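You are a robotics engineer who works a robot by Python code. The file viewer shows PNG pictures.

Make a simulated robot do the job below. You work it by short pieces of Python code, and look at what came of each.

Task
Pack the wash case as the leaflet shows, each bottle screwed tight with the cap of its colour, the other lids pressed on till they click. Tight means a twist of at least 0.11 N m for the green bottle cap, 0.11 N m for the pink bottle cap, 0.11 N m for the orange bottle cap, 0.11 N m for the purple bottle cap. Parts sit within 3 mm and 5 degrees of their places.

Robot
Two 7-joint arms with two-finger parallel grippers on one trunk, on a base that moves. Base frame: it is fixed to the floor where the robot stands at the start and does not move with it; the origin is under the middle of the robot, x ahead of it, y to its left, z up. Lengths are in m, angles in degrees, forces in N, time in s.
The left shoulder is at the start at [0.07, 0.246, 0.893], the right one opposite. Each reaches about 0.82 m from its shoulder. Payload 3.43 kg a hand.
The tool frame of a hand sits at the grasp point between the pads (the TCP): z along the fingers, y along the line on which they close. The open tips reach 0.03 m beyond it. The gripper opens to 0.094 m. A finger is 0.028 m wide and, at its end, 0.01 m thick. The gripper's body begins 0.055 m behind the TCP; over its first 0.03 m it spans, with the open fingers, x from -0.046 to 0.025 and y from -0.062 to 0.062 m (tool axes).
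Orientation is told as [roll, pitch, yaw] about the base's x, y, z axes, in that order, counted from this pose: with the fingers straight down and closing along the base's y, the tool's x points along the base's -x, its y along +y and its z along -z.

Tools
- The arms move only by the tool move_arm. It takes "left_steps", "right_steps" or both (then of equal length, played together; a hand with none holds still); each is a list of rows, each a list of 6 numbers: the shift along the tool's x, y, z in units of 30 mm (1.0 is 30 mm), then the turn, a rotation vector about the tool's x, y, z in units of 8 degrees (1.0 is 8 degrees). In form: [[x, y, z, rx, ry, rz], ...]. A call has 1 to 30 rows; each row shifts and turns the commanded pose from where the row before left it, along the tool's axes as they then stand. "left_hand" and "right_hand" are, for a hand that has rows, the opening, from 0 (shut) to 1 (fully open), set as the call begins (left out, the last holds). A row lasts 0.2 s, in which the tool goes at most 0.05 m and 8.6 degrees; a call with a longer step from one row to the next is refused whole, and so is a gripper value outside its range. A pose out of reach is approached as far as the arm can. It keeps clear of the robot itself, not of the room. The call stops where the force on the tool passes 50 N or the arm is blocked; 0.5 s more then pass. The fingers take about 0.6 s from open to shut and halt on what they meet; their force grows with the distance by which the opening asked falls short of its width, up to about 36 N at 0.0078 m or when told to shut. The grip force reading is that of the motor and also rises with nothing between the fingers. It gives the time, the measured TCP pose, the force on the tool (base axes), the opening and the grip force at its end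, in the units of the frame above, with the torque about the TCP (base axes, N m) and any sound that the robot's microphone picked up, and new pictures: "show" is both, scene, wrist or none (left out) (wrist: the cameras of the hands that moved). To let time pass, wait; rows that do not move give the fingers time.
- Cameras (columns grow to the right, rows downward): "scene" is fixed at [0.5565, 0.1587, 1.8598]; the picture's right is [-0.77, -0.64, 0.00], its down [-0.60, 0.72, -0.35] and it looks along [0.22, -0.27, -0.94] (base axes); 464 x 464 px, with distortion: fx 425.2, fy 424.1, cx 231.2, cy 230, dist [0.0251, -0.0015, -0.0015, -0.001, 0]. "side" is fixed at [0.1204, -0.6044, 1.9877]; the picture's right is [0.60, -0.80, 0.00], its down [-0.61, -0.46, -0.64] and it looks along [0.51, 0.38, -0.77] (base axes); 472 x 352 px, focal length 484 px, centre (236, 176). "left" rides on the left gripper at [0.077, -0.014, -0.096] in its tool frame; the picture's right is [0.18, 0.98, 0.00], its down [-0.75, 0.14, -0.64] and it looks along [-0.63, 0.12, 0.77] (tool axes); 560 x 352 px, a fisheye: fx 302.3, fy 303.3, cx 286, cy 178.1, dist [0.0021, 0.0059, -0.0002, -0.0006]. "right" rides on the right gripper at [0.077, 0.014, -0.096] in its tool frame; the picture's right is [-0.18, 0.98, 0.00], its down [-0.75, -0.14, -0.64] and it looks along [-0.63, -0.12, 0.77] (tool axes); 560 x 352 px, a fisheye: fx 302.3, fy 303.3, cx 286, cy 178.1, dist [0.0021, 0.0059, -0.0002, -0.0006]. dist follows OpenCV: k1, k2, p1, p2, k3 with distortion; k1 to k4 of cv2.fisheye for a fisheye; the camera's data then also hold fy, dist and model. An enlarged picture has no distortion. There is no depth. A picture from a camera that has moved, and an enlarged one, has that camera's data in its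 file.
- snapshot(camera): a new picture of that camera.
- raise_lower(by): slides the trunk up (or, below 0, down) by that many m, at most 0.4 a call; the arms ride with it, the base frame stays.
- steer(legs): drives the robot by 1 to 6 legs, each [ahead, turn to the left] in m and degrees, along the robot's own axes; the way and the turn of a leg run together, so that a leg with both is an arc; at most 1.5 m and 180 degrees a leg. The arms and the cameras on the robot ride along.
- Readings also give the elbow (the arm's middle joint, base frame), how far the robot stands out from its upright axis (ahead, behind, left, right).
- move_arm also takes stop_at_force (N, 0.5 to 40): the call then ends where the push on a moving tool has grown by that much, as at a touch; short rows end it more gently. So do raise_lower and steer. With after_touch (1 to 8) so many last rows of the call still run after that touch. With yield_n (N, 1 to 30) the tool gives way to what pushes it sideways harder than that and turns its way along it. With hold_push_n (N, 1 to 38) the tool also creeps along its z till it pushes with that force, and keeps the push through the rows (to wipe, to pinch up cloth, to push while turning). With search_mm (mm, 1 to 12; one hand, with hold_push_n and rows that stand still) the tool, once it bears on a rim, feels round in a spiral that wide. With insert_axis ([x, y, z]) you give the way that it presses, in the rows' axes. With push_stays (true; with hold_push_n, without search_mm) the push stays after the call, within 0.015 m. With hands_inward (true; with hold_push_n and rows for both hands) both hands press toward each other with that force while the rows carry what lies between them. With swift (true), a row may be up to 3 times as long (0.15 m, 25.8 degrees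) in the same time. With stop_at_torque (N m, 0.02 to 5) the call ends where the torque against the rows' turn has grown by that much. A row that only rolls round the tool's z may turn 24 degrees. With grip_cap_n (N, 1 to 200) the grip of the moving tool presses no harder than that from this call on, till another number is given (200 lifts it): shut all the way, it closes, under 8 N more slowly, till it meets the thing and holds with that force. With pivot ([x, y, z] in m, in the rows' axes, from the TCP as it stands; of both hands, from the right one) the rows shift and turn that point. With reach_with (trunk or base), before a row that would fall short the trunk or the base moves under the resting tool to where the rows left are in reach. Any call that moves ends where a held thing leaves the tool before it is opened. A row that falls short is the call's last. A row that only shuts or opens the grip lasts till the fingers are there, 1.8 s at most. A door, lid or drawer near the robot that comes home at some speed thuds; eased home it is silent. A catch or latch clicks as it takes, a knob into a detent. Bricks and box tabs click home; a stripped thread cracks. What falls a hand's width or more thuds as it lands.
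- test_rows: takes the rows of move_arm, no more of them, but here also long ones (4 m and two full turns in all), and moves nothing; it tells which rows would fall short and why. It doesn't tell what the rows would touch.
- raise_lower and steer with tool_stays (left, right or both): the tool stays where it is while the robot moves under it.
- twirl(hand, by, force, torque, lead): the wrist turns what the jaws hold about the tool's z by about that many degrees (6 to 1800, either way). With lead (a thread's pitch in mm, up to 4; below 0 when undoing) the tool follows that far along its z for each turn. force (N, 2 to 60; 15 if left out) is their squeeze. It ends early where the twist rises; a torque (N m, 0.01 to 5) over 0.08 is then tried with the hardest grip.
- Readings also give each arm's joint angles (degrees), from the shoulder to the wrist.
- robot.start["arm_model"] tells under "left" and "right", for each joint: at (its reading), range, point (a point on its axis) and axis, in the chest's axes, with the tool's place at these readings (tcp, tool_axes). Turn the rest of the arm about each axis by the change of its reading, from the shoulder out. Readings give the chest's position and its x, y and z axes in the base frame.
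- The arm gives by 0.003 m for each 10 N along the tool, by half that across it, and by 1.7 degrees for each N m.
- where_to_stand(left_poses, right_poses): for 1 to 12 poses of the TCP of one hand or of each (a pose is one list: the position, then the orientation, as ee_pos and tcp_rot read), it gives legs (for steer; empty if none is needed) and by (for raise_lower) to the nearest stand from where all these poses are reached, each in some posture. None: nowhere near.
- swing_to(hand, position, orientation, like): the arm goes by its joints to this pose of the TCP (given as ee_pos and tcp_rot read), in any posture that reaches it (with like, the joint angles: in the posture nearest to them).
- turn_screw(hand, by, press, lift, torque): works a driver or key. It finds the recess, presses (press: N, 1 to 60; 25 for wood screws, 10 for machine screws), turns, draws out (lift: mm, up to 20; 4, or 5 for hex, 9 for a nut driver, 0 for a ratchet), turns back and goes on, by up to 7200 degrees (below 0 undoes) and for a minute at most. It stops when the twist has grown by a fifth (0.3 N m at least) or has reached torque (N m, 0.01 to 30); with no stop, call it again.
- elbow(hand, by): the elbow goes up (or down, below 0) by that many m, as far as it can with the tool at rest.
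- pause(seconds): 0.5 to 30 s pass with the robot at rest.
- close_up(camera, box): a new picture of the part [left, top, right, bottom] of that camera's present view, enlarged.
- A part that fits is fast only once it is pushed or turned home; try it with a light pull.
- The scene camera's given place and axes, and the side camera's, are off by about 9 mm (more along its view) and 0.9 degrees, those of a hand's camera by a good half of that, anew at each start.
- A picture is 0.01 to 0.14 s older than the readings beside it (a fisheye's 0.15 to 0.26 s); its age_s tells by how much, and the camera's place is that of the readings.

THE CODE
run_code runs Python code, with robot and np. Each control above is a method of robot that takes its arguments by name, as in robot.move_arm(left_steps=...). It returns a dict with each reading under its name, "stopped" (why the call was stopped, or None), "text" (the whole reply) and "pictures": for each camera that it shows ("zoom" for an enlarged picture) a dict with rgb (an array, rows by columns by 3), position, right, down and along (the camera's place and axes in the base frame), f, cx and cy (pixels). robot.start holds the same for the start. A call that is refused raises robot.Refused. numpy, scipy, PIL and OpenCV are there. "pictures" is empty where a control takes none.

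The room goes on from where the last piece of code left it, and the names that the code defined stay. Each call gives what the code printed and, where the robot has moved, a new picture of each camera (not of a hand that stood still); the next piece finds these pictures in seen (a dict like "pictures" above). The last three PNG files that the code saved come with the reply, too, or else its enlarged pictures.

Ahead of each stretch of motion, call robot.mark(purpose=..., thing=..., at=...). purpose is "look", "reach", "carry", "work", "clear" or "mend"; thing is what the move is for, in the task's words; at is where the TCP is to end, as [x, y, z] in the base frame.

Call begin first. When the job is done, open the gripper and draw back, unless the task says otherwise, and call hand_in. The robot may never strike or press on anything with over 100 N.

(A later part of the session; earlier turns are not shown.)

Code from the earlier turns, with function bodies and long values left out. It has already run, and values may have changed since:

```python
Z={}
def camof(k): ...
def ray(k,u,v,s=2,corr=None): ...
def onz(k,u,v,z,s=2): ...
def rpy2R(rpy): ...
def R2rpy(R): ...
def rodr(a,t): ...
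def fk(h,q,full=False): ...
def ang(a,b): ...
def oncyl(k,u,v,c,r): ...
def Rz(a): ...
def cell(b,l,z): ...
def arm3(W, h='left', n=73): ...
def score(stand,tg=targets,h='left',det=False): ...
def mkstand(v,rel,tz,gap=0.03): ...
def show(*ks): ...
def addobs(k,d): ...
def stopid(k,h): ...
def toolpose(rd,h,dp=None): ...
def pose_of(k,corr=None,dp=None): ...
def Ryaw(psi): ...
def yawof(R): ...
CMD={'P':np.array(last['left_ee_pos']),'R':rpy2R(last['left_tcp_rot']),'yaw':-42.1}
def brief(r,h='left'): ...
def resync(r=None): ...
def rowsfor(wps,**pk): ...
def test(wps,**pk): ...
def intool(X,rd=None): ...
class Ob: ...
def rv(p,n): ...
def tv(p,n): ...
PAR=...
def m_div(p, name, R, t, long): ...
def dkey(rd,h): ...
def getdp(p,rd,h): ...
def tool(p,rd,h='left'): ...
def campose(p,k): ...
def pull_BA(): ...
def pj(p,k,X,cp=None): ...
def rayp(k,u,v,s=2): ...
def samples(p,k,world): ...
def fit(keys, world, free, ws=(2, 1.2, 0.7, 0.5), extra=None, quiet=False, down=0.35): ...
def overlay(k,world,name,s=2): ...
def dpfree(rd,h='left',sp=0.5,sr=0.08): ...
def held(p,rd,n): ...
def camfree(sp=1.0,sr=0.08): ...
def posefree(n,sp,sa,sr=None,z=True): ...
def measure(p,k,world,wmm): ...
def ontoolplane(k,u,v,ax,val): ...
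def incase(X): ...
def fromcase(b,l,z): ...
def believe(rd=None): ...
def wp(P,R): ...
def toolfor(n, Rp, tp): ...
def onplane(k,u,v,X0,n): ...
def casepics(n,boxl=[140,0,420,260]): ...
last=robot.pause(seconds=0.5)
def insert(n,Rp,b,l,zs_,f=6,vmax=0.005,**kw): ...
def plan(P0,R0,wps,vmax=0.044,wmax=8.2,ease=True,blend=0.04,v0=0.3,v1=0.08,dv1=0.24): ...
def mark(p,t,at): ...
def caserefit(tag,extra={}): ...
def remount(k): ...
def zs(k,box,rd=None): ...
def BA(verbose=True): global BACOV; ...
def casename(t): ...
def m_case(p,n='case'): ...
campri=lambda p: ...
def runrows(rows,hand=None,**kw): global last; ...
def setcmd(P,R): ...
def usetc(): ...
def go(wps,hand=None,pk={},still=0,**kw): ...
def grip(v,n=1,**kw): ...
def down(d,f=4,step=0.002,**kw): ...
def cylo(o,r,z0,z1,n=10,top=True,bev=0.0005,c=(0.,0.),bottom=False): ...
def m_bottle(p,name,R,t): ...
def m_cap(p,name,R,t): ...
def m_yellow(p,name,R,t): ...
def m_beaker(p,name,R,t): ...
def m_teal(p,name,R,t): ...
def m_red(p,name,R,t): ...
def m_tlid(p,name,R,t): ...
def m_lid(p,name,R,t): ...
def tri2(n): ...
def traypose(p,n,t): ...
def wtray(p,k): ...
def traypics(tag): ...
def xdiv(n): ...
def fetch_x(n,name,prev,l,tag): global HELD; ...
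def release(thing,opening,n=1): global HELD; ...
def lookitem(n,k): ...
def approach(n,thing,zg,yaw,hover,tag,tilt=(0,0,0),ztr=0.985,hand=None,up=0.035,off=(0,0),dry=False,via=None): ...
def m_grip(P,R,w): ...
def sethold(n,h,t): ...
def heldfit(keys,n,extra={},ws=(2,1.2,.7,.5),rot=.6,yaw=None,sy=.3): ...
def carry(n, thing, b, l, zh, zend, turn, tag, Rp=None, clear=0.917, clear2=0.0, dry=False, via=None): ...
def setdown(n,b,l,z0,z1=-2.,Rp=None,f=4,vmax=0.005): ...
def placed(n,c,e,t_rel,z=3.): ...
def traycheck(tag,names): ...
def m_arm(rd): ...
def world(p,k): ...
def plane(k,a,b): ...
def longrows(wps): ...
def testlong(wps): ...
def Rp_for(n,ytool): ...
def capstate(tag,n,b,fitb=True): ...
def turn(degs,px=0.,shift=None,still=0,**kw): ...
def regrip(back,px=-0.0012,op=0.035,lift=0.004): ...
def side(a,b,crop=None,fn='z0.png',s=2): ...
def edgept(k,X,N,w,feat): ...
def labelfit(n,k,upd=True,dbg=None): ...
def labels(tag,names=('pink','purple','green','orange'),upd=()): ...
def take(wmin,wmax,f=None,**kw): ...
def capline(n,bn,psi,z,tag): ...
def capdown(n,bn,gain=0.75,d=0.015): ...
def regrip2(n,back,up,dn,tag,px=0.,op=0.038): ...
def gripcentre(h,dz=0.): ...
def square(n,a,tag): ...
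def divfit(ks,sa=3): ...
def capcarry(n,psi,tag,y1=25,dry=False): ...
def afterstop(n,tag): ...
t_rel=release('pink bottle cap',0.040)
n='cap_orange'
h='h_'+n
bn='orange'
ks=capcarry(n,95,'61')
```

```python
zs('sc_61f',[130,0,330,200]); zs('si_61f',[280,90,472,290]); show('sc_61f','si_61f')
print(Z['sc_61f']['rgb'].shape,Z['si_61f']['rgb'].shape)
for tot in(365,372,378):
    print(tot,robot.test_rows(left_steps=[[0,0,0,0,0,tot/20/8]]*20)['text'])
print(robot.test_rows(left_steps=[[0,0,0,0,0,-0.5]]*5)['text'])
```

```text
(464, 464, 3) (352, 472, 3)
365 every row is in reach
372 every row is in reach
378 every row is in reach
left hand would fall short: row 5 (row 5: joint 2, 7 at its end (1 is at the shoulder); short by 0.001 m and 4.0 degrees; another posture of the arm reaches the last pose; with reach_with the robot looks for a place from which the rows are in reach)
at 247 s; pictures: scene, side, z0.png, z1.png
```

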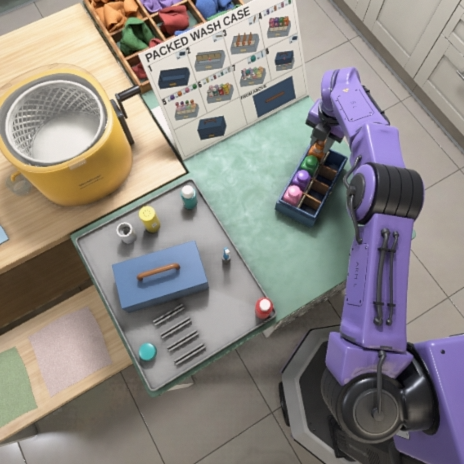

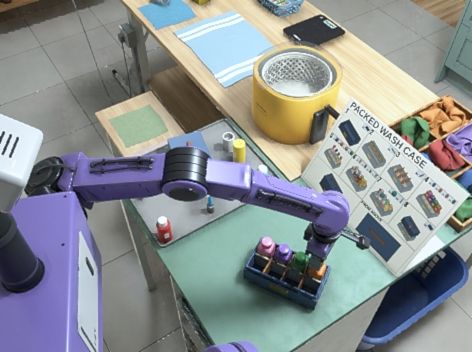

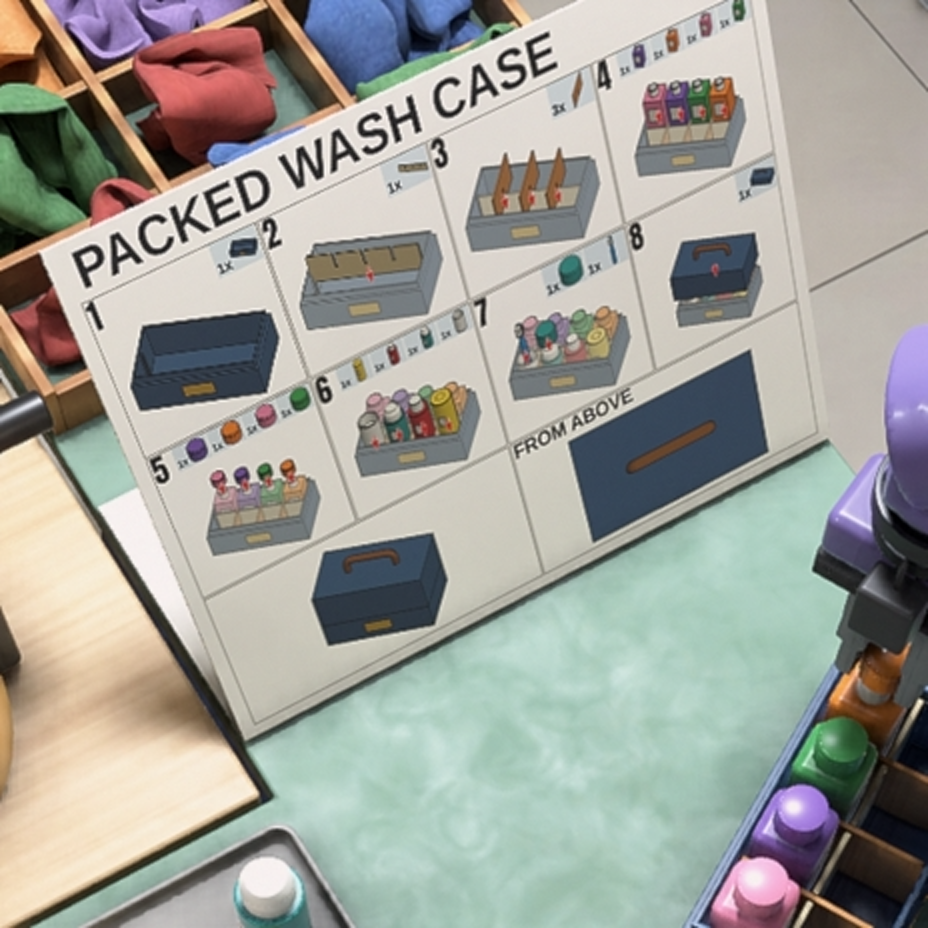

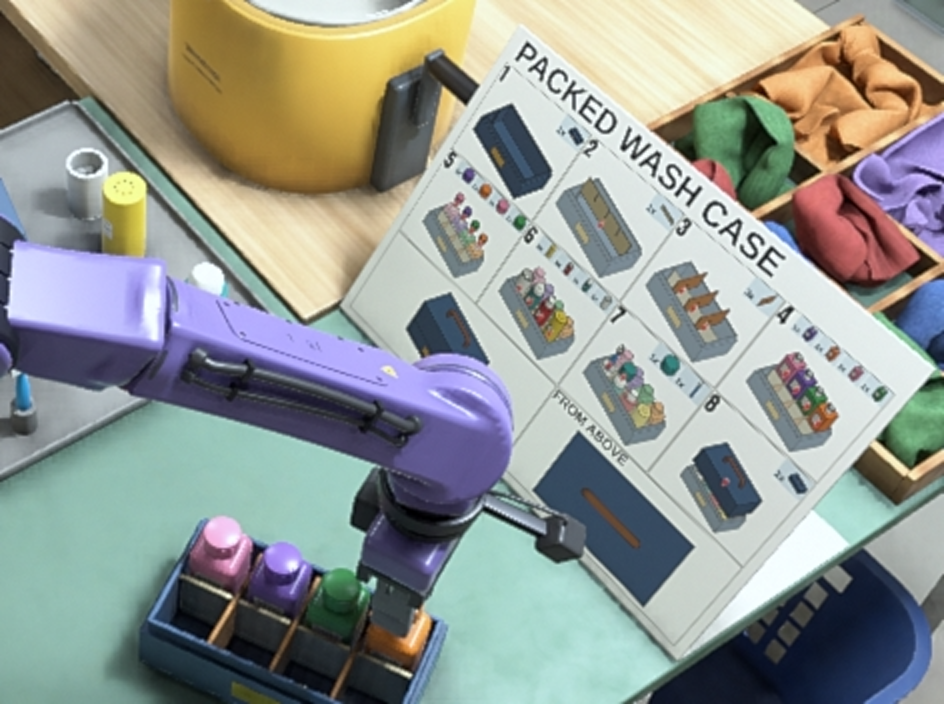

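```python
up=np.array([0,0,1.]); A=onplane('sc_61f',246,738,np.array([0,0,.802]),up); B=onplane('sc_61f',828,438,np.array([0,0,.802]),up); print(A,B)
d=(B-A)/np.linalg.norm(B-A); dist=abs(np.cross(d,fromcase(24,-72,0)-A)[2]); print('leaflet foot',dist); assert dist>0.14
ks=capline(n,bn,102,91.5,'62'); show(ks[0])
```

```text
[ 1.0186 -0.189   0.802 ] [ 0.8739 -0.5803  0.802 ]
leaflet foot 0.19186910083423908
t 248.5 stop None | pos [0.7356, -0.4073, 0.9278] rot [0.1, 0.1, 102.1] F [0.9, -1.2, 0.1] M [-0.02, -0.02, 0.0] w 0.0265 g 36.3 
   q [109.9, -17.1, -7.1, 50.2, 34.1, -70.5, 170.0] elbow [0.539, -0.1771, 1.259] chest [0.1764, -0.0672, 1.194]
   >> left joints allow a turn about the tool's z of: [360.0, 0.0]
   vs TC mm [ 1.6 -0.2  0.2] deg [-0.21  0.14 -0.07]
   vs aim mm [ 2.4 -0.7 -0.1]
n {'l_62': 157, 'si_62': 463, 'r_62': 419, 'sc_62': 467} med|r| 0.84
h_cap_orange.x=0.53(0.49)  h_cap_orange.z=-34.26(0.58)  h_cap_orange.y=-0.02(0.24)  h_cap_orange.a=-100.15(0.01)  h_cap_orange.rx=0.01(0.30)  h_cap_orange.ry=-0.01(0.30)
   dp_left_248.50 [-1.27  0.54 -0.14 -0.02  0.04 -0.01] [0.19 0.19 0.24 0.1  0.11 0.1 ]
   dp_right_248.50 [ 0.01  0.44  0.03  0.05 -0.01  0.06] [0.35 0.38 0.39 0.05 0.05 0.04]
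held in case [ 25.3  -71.73  91.33] rot [171.93   0.13  -0.12]
off [ 1.08 -0.37]
at 248 s; pictures: scene, left, side, z0.png
```

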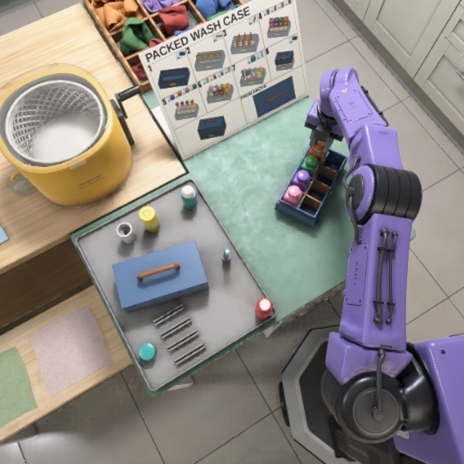

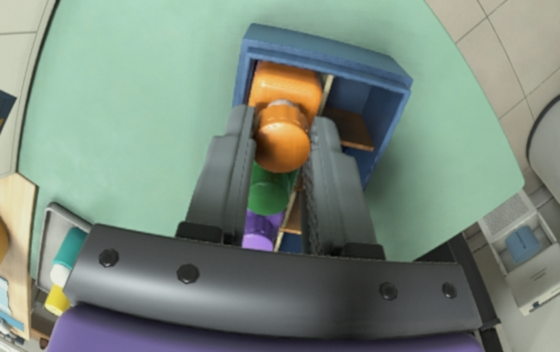

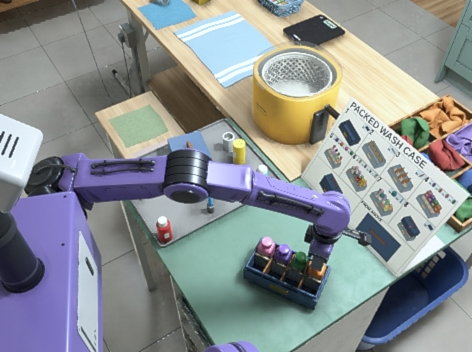

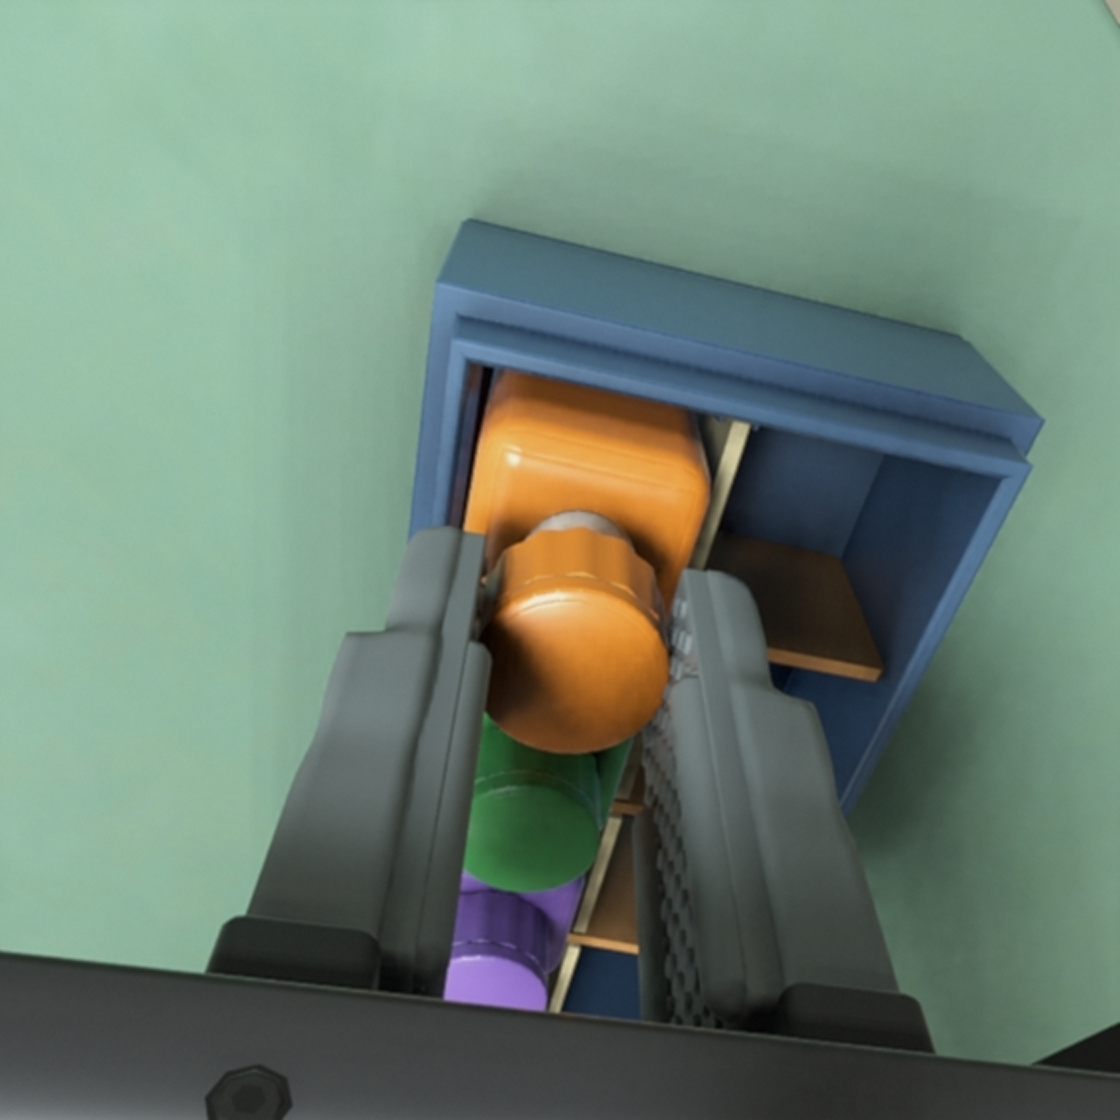

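```python
r=capdown(n,bn,gain=0.7,d=0.018); ks=casepics('63'); R,t=heldfit(ks,h,yaw=.01,rot=.3); o=labels('63',upd=(bn,)); assert 80<incase(t)[2]<83
degs=[8,14]+[18]*15+[14]*5+[11,7]
tx=robot.test_rows(left_steps=[[0,0,0,0,0,d/8] for d in degs])['text']; print(sum(degs),tx); assert 'every row' in tx
mark('work','orange bottle cap',CMD['P'])
r=turn(degs,px=0.0005,hold_push_n=5,stop_at_torque=0.14)
ks=casepics('64'); PAR['c_orange.a']=-192; R,t=heldfit(ks,h,yaw=.01,rot=.3); o=labels('64',upd=(bn,)); overlay(ks[0],world,'z0.png')
```

```text
t 250.4 stop stopped in row 7 (left hand): the force on the tool changed by as much as was asked; the commanded pose now lies on the row's line, as far along as the tool got | pos [0.7342, -0.4066, 0.9176] rot [0.1, 0.0, 102.1] F [0.1, 0.2, 0.4] M [0.02, -0.02, -0.04] w 0.0265 g 36.0 
   q [108.6, -17.1, -7.4, 49.7, 33.8, -69.7, 169.8] elbow [0.5411, -0.1736, 1.2546] chest [0.1763, -0.0671, 1.1939]
   >> left joints allow a turn about the tool's z of: [360.0, 0.0]
   >> stopped in row 7 (left hand): the force on the tool changed by as much as was asked; the commanded pose now lies on the row's line, as far along as the tool got
   vs TC mm [0.4 0.4 8.4] deg [-0.08  0.14 -0.06]
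foot z about 81.1
n {'l_63': 151, 'si_63': 456, 'r_63': 418, 'sc_63': 455} med|r| 0.82
h_cap_orange.x=0.46(0.41)  h_cap_orange.z=-34.21(0.48)  h_cap_orange.y=-0.02(0.24)  h_cap_orange.a=-100.15(0.01)  h_cap_orange.rx=0.01(0.30)  h_cap_orange.ry=-0.01(0.30)
   dp_left_250.40 [ 0.05  0.04  0.01 -0.04 -0.02  0.02] [0.16 0.19 0.21 0.1  0.1  0.1 ]
   dp_right_250.40 [-0.11  0.49  0.08  0.05 -0.    0.08] [0.34 0.38 0.39 0.05 0.05 0.04]
held in case [ 25.29 -71.41  81.32] rot [171.96   0.08  -0.06]
pink: b 24.5 l 72.8 turn 1.0  (rms 0.04, label width 24.1)
purple: b 25.0 l 23.6 turn 0.2  (rms 0.06, label width 24.3)
green: b 24.4 l -23.9 turn 0.2  (rms 0.07, label width 24.2)
orange: b 25.4 l -72.1 turn -1.4  (rms 0.07, label width 24.1)
380 every row is in reach
t 256.0 stop None | pos [0.7344, -0.4071, 0.9154] rot [0.2, -0.2, 82.2] F [-2.3, -0.3, 3.4] M [-0.01, 0.11, 0.01] w 0.0265 g 36.1 
   q [88.1, 13.2, 74.5, 48.8, -53.3, -91.9, -173.6] elbow [0.6302, -0.0966, 1.1783] chest [0.1749, -0.0672, 1.1932]
   >> left joints allow a turn about the tool's z of: [0.0, -360.0]
   vs TC mm [ 0.2 -0.5 -2.2] deg [0.18 0.19 0.05]
   turned 379.9 yaw now -277.8
n {'l_64': 214, 'si_64': 447, 'r_64': 256, 'sc_64': 0} med|r| 1.0
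h_cap_orange.x=0.76(0.28)  h_cap_orange.z=-34.18(0.39)  h_cap_orange.y=-0.02(0.24)  h_cap_orange.a=-100.15(0.01)  h_cap_orange.rx=0.01(0.30)  h_cap_orange.ry=-0.01(0.30)
   dp_left_256.00 [-0.76  0.06 -0.69 -0.04 -0.01  0.06] [0.16 0.21 0.19 0.1  0.11 0.06]
   dp_right_256.00 [-0.1  -0.07 -0.17 -0.04  0.04  0.03] [0.45 0.41 0.43 0.06 0.05 0.05]
held in case [ 24.33 -71.87  78.45] rot [152.09   0.11   0.2 ]
pink: b 24.7 l 69.7 turn 0.3  (rms 0.07, label width 24.1)
purple: b 25.0 l 20.7 turn 0.1  (rms 0.05, label width 24.2)
green: b 24.1 l -26.9 turn -0.1  (rms 0.03, label width 24.2)
orange: b 23.8 l -74.7 turn -14.7  (rms 0.08, label width 24.1)
at 256 s; pictures: scene, left, side, z1.png, z0.png
```

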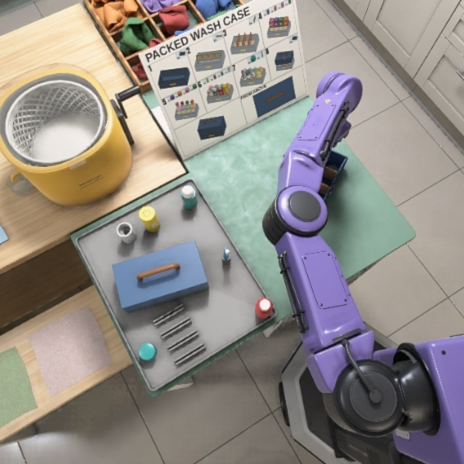

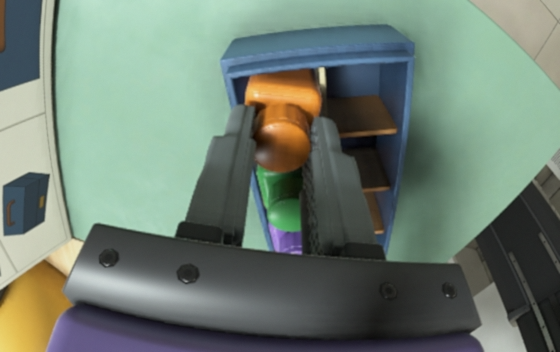

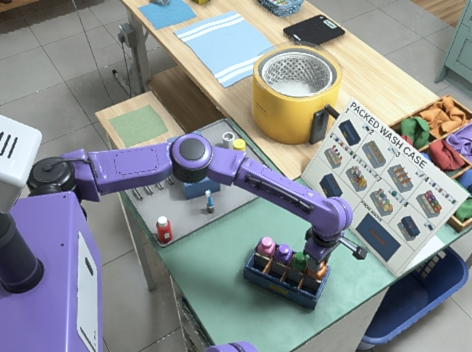

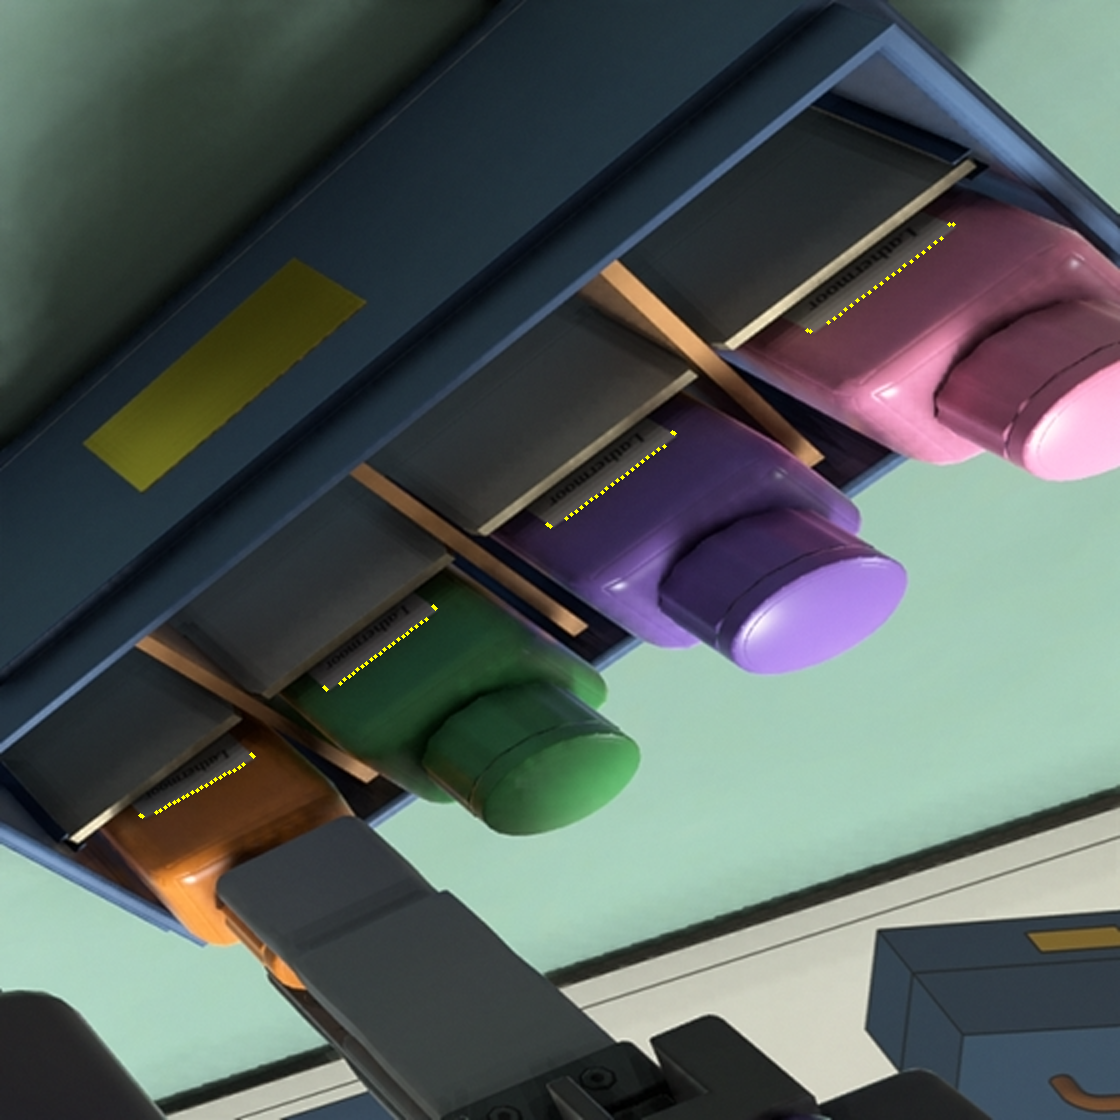

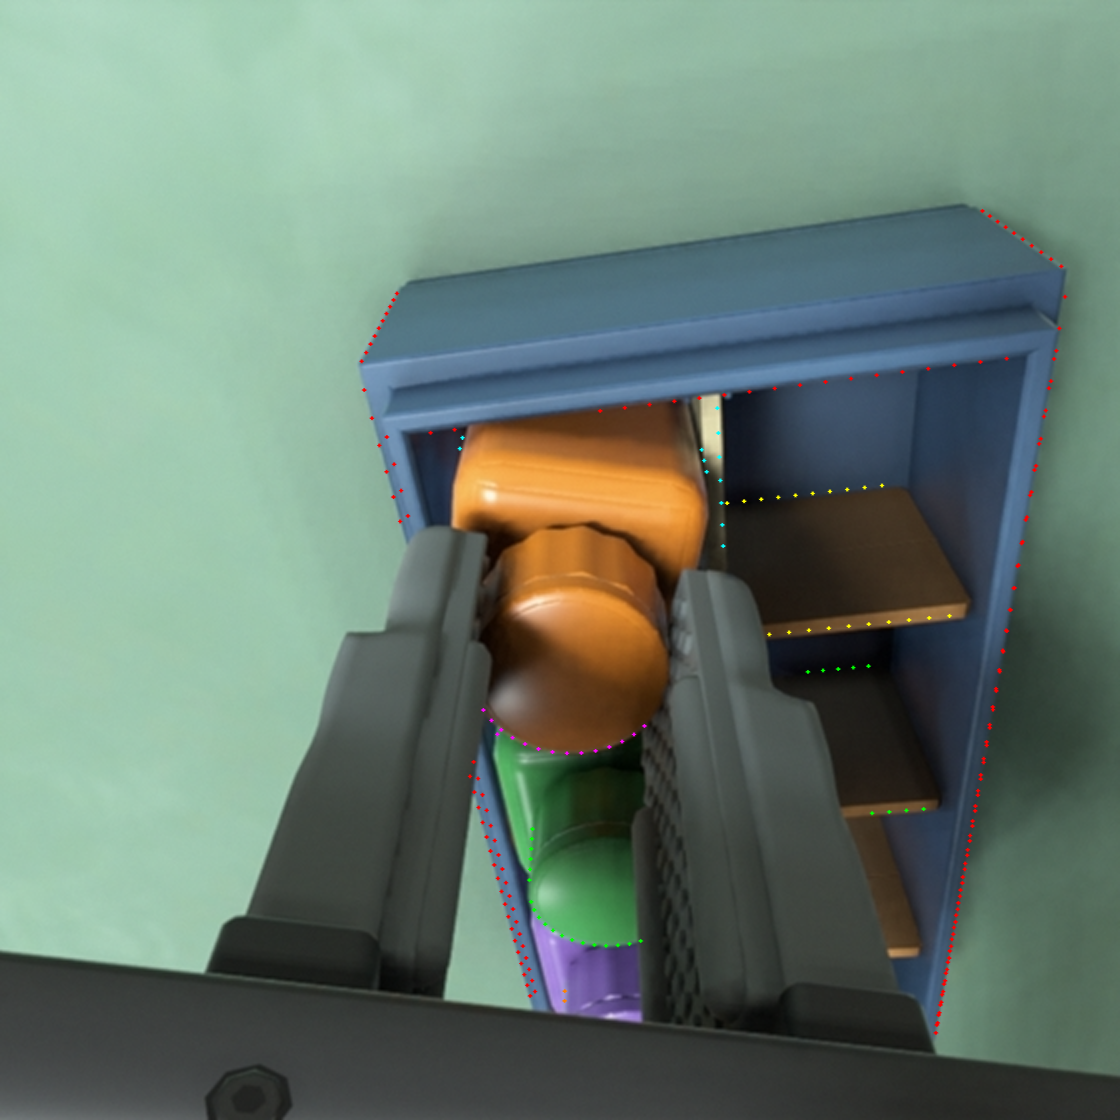

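```python
PAR['c_orange.y']=-71.8; print(last['right_ee_pos'],last['right_tcp_rot'])
ks=regrip2(n,378,0.014,0.0135,'65'); overlay(ks[0],world,'z0.png'); o=labels('65',upd=(bn,))
```

```text
[0.2835, -0.4778, 1.1194] [0.2, -0.2, -42.1]
every row is in reach
t 260.5 stop None | pos [0.7337, -0.4066, 0.9161] rot [0.3, 0.0, 100.3] F [-0.7, -0.2, 0.1] M [0.02, -0.02, 0.02] w 0.0378 g 0.0 
   q [108.1, -12.5, 1.8, 49.1, 21.5, -68.9, 172.4] elbow [0.5574, -0.1645, 1.2532] chest [0.1765, -0.0669, 1.1956]
   >> left joints allow a turn about the tool's z of: [360.0, 0.0]
   vs TC mm [-0.7  0.5 -2.8] deg [-0.13  0.28  0.14]
n {'l_65': 180, 'si_65': 442, 'r_65': 407, 'sc_65': 342} med|r| 0.96
h_cap_orange.x=0.79(0.33)  h_cap_orange.y=-0.86(0.15)  h_cap_orange.z=-34.38(0.43)
   dp_left_260.50 [ 0.65 -0.38 -0.41 -0.05 -0.03  0.01] [0.16 0.2  0.19 0.1  0.11 0.1 ]
   dp_right_260.50 [ 0.5   0.56  0.44  0.05 -0.15  0.11] [0.36 0.38 0.39 0.05 0.05 0.04]
cap [ 24.35 -72.18  79.23] tool [ 25.37 -71.35 113.61]
pink: b 24.4 l 72.7 turn 0.6  (rms 0.07, label width 24.1)
purple: b 24.8 l 23.5 turn 0.0  (rms 0.04, label width 24.2)
green: b 24.0 l -24.1 turn -0.2  (rms 0.04, label width 24.3)
orange: b 23.8 l -71.8 turn -14.4  (rms 0.10, label width 24.2)
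at 260 s; pictures: scene, left, side, z0.png, z1.png
```

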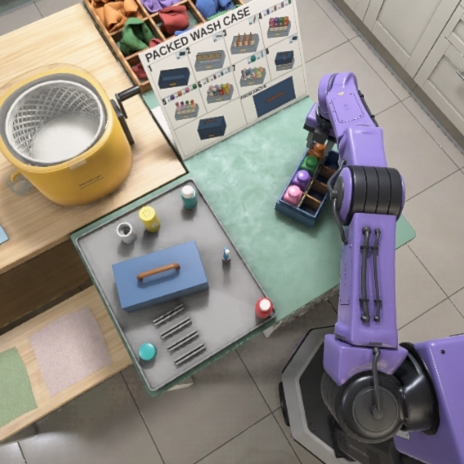

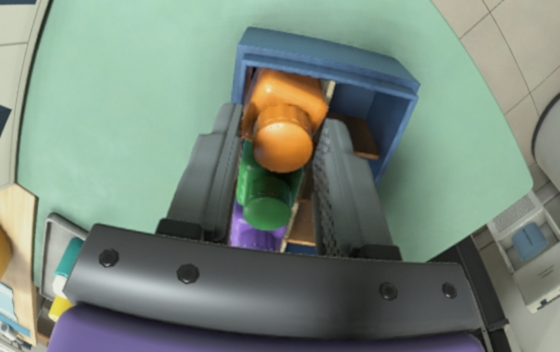

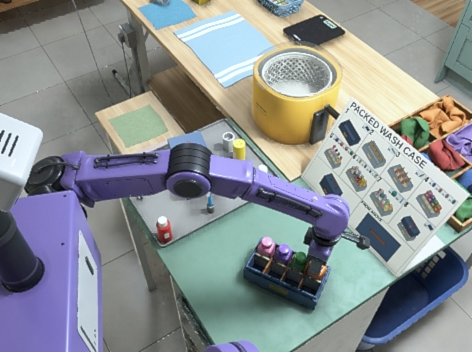

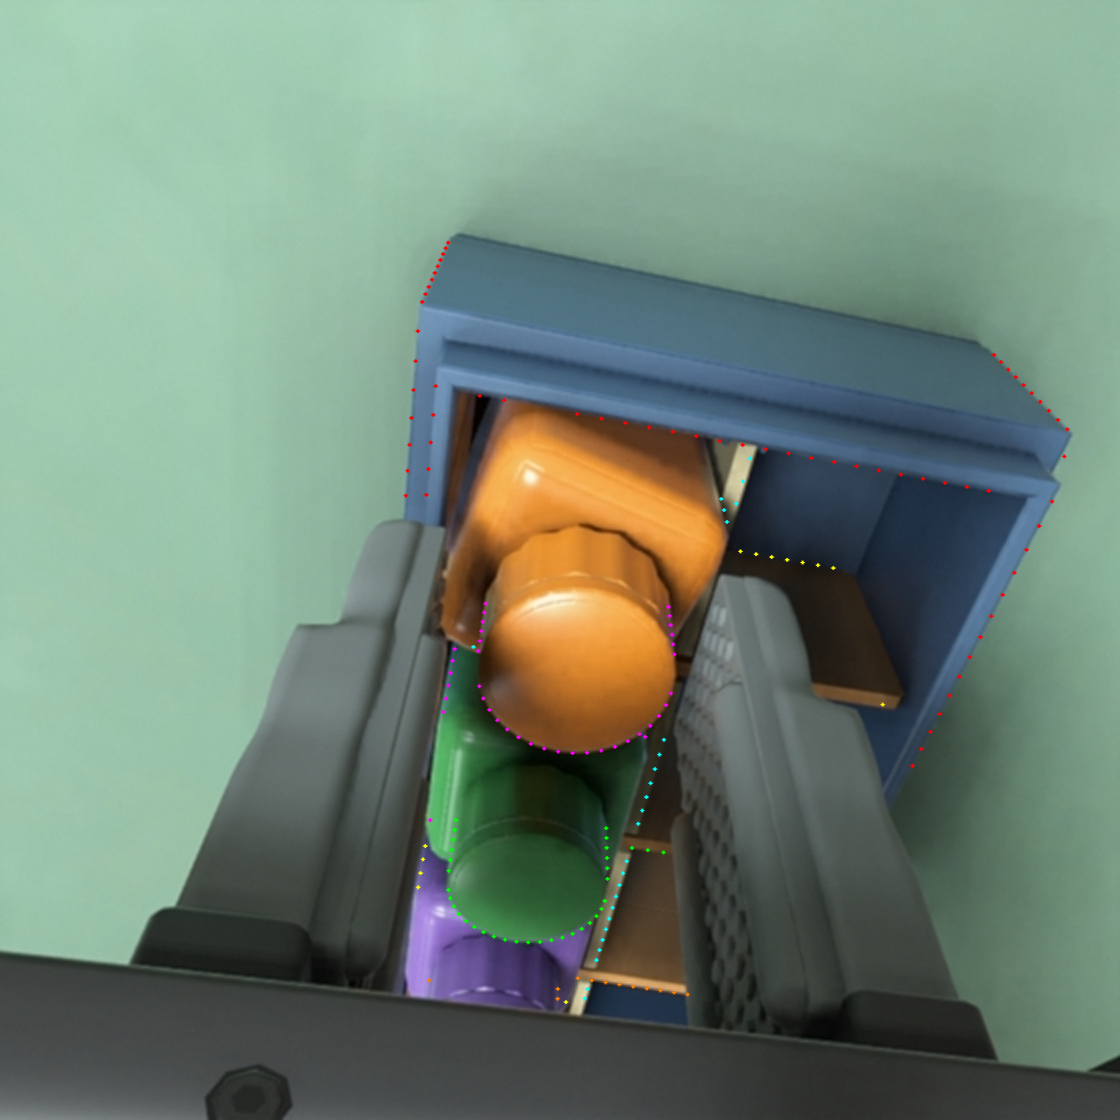

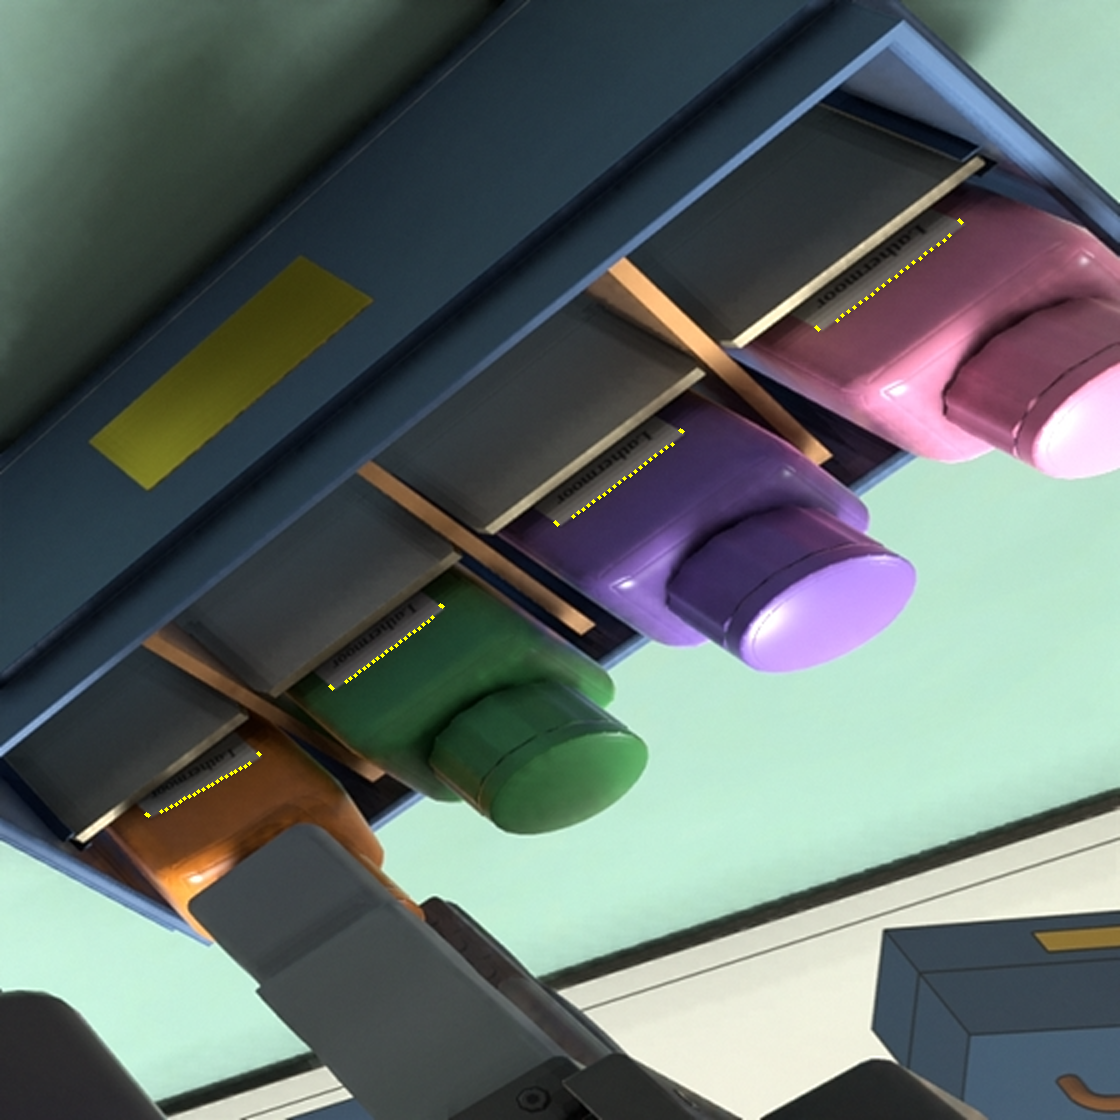

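```python
r=gripcentre(h)
r=turn([8,14]+[18]*16+[11]+[7]*8,hold_push_n=6,stop_at_torque=0.15)
assert r['stopped'] and 'torque' in r['stopped'] and -262<CMD['yaw']<-238
ks=casepics('66')
r=turn([1.5,1.2]+[1.]*8,hold_push_n=5,stop_at_torque=0.15)
ab,dy=afterstop(n,'67'); side('l_66','l_67',(180,170,380,410),'z2.png',3)
```

```text
t 260.9 stop None | pos [0.7339, -0.409, 0.9157] rot [0.2, 0.0, 100.3] F [-0.2, 0.2, 0.6] M [0.02, -0.06, 0.0] w 0.0266 g 35.8 
   q [108.1, -12.5, 1.9, 48.9, 21.5, -69.0, 172.6] elbow [0.556, -0.165, 1.2547] chest [0.1748, -0.0673, 1.1947]
   >> left joints allow a turn about the tool's z of: [360.0, 0.0]
   vs TC mm [ 0.9 -1.5 -0.4] deg [-0.09  0.14  0.12]
t 266.3 stop stopped in row 24 (left hand): the torque grew by the amount asked; the commanded pose is now the measured one | pos [0.7331, -0.408, 0.913] rot [-0.4, -0.3, 114.5] F [-1.1, 2.3, 2.9] M [0.02, 0.01, -0.02] w 0.0266 g 36.3 
   q [96.6, 8.5, 52.8, 48.4, -36.3, -81.6, -148.0] elbow [0.6193, -0.1117, 1.2095] chest [0.1744, -0.0671, 1.1946]
   >> left joints allow a turn about the tool's z of: [30.0, -350.0]
   >> stopped in row 24 (left hand): the torque grew by the amount asked; the commanded pose is now the measured one
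   vs TC mm [-0.2  0.  -3. ] deg [ 0.38 -0.36 10.3 ]
   turned 345.8 yaw now -245.5
t 267.9 stop stopped in row 4 (left hand): the torque grew by the amount asked; the commanded pose is now the measured one | pos [0.7335, -0.4077, 0.913] rot [-0.5, -0.4, 111.0] F [-0.7, 2.6, 3.5] M [0.03, -0.01, 0.03] w 0.0266 g 36.6 
   q [96.4, 8.4, 53.2, 48.1, -36.6, -82.1, -151.3] elbow [0.6154, -0.1123, 1.2101] chest [0.175, -0.0654, 1.1953]
   >> left joints allow a turn about the tool's z of: [20.0, -350.0]
   >> stopped in row 4 (left hand): the torque grew by the amount asked; the commanded pose is now the measured one
   vs TC mm [0.4 0.3 0. ] deg [ 0.11 -0.09  1.2 ]
   turned 3.5 yaw now -249.0
-4.0 0.06 136
-2.0 0.07 136
0.0 0.07 136
pink: b 24.8 l 72.6 turn 0.7  (rms 0.06, label width 24.1)
purple: b 25.1 l 23.5 turn -0.1  (rms 0.05, label width 24.2)
green: b 24.1 l -24.2 turn -0.3  (rms 0.04, label width 24.3)
orange: b 23.8 l -71.6 turn -17.0  (rms 0.07, label width 24.2)
cap [ 23.8  -71.5   75.98] picture yaw - now 0.06 h.x 0.42
at 268 s; pictures: scene, left, side, z1.png, z0.png, z2.png
```

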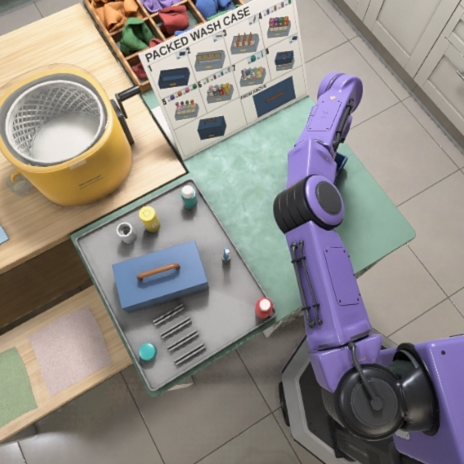

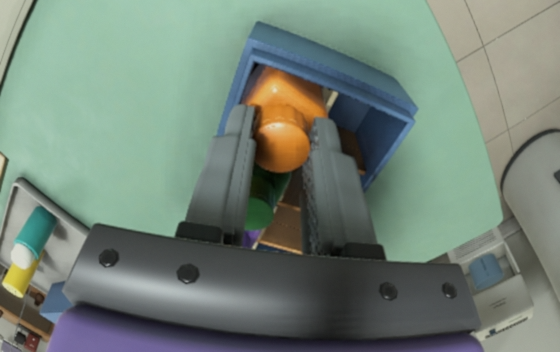

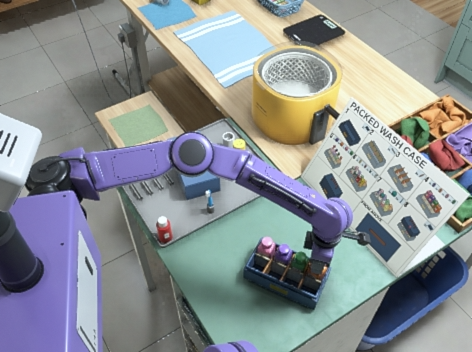

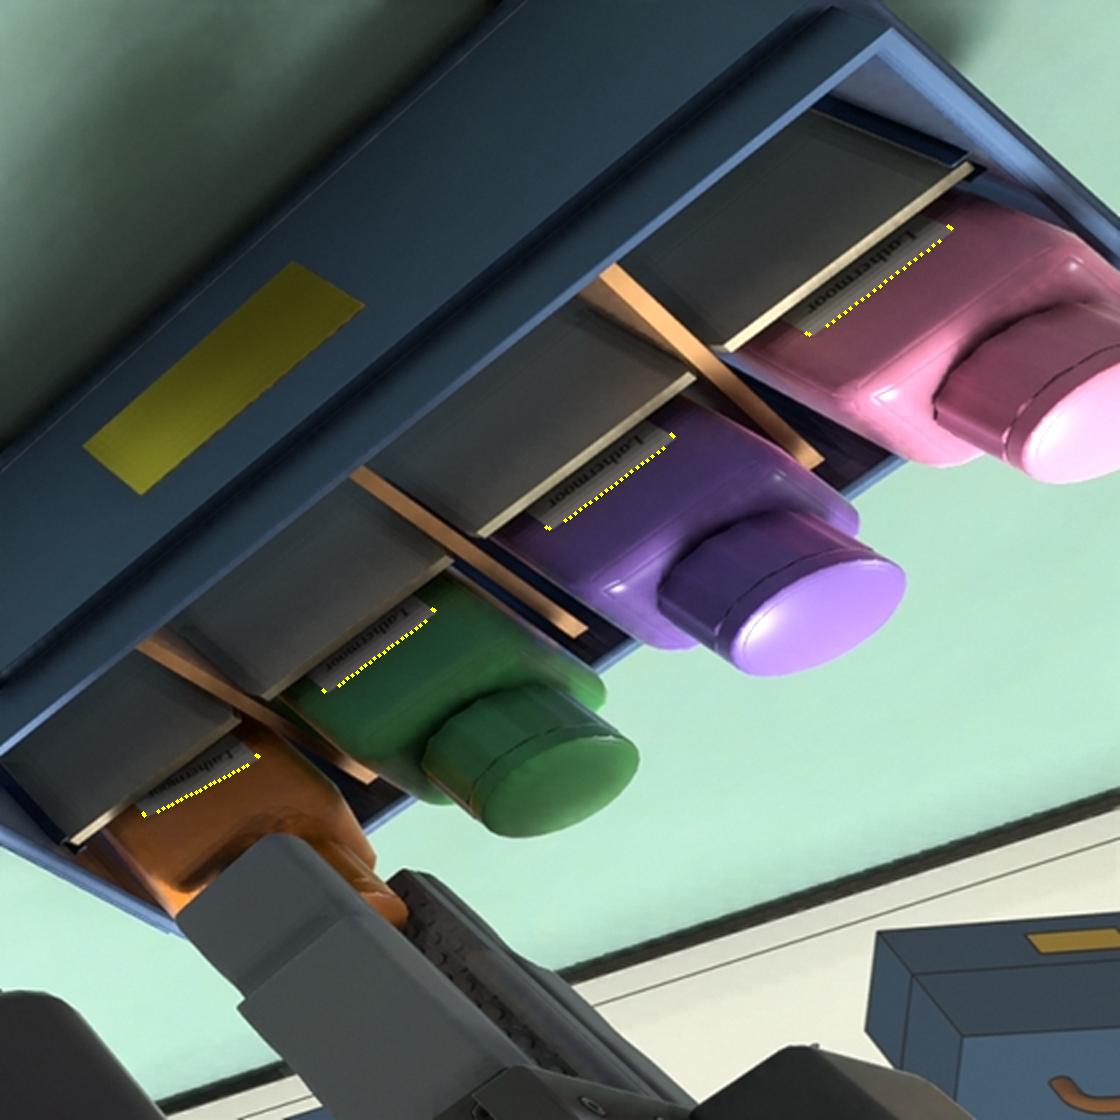

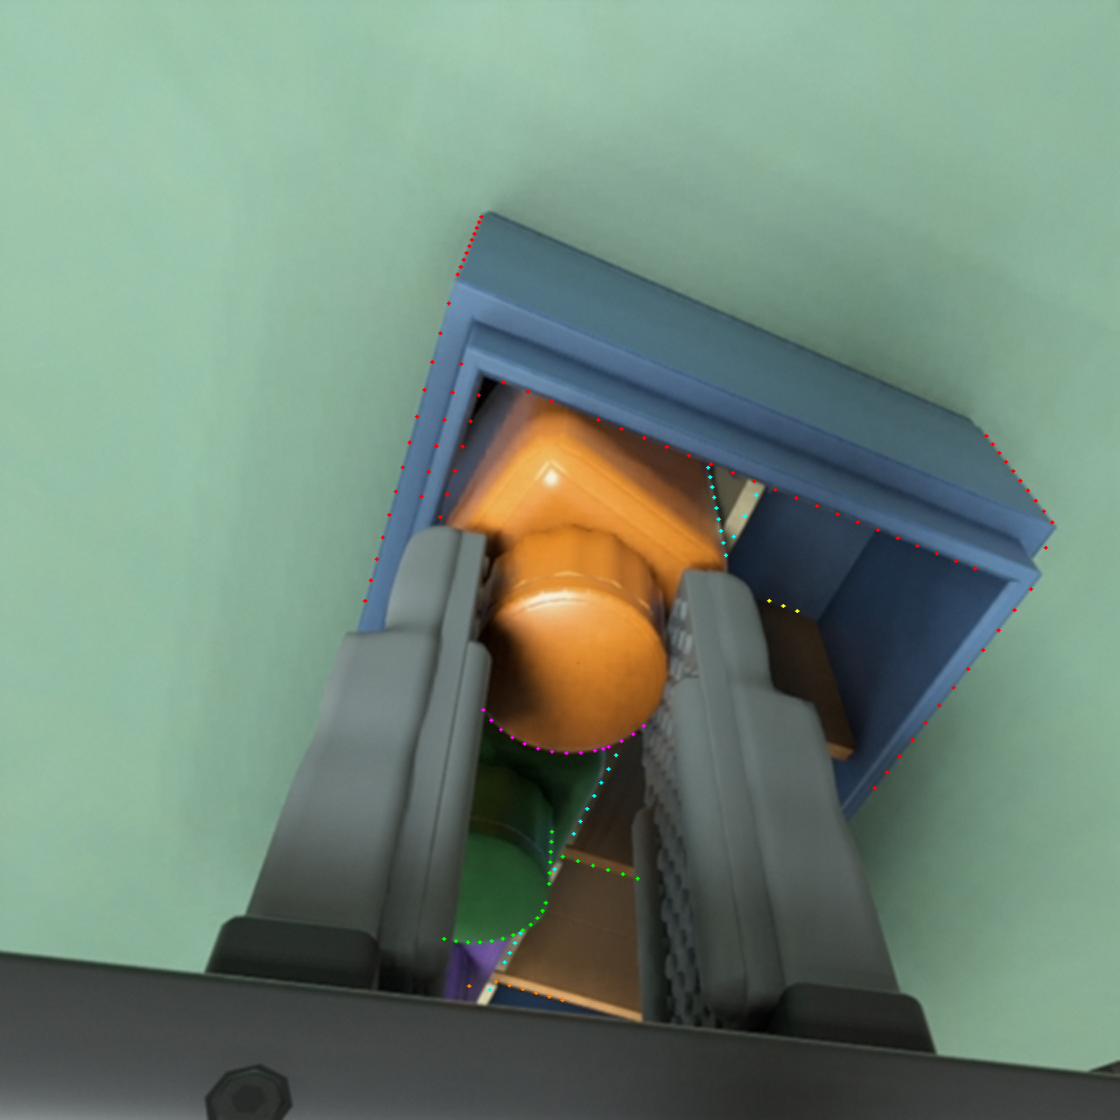

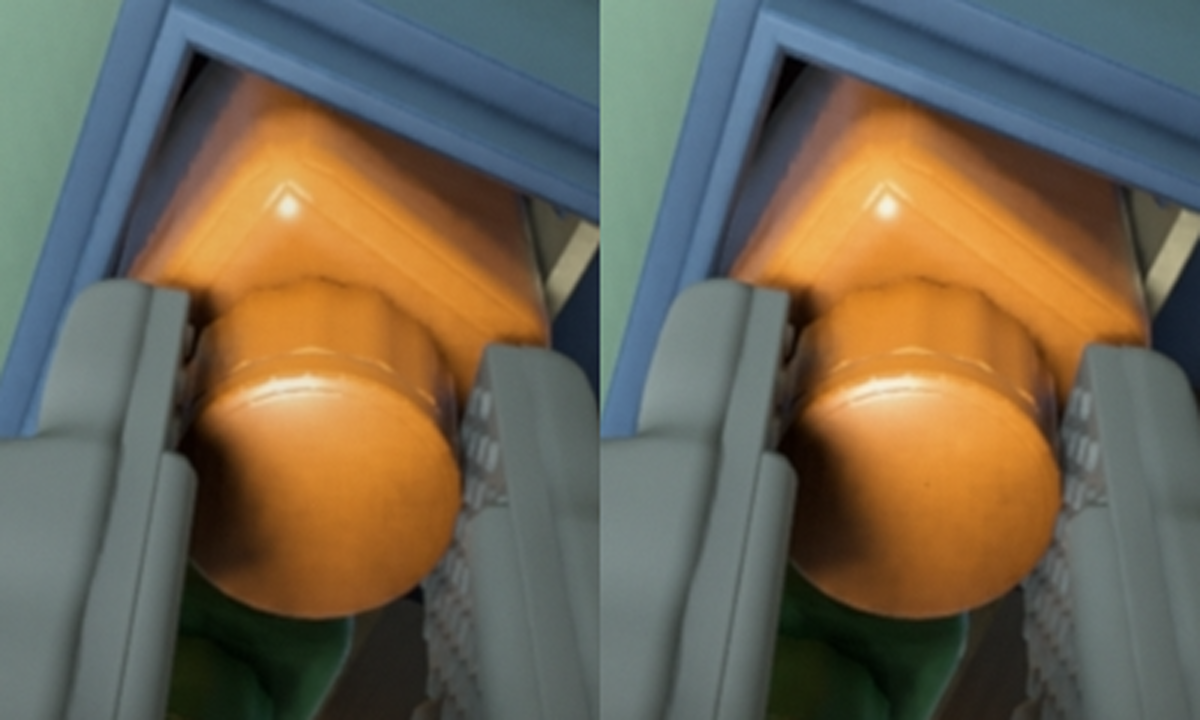

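```python
o=square(n,16.4,'68'); divfit(['l_68','si_68','r_68','sc_68']); traycheck('68',[])
```

```text
t 269.1 stop None | pos [0.7338, -0.4096, 0.913] rot [-0.4, -0.4, 127.6] F [0.0, 1.2, 0.5] M [-0.04, -0.01, -0.02] w 0.0266 g 36.1 
   q [97.2, 7.3, 50.2, 47.3, -33.4, -81.2, -136.3] elbow [0.6156, -0.1181, 1.2138] chest [0.1772, -0.0678, 1.1958]
   >> left joints allow a turn about the tool's z of: [40.0, -340.0]
   vs TC mm [ 0.  -1.6 -0. ] deg [0.01 0.25 0.2 ]
pink: b 20.0 l 69.3 turn 0.7  (rms 0.04, label width 23.9)
purple: b 20.4 l 20.6 turn -0.1  (rms 0.04, label width 24.1)
green: b 19.5 l -26.7 turn -0.3  (rms 0.04, label width 24.0)
orange: b 20.2 l -75.5 turn -1.4  (rms 0.06, label width 24.1)
n {'l_68': 116, 'si_68': 455, 'r_68': 402, 'sc_68': 0} med|r| 1.01
p1.y=-47.50(0.13)  p1.a=0.19(0.27)  p2.y=0.02(0.10)  p2.a=-1.20(0.18)  p3.y=48.17(0.10)  p3.a=-2.82(0.22)
   dp_left_269.10 [ 1.1   0.86 -0.15  0.07 -0.08 -0.14] [0.24 0.22 0.44 0.17 0.17 0.11]
   dp_right_269.10 [ 0.02  1.14  0.75  0.17 -0.14  0.18] [0.36 0.39 0.39 0.05 0.05 0.05]
at 269 s; pictures: scene, left, side, z1.png, z2.png
```

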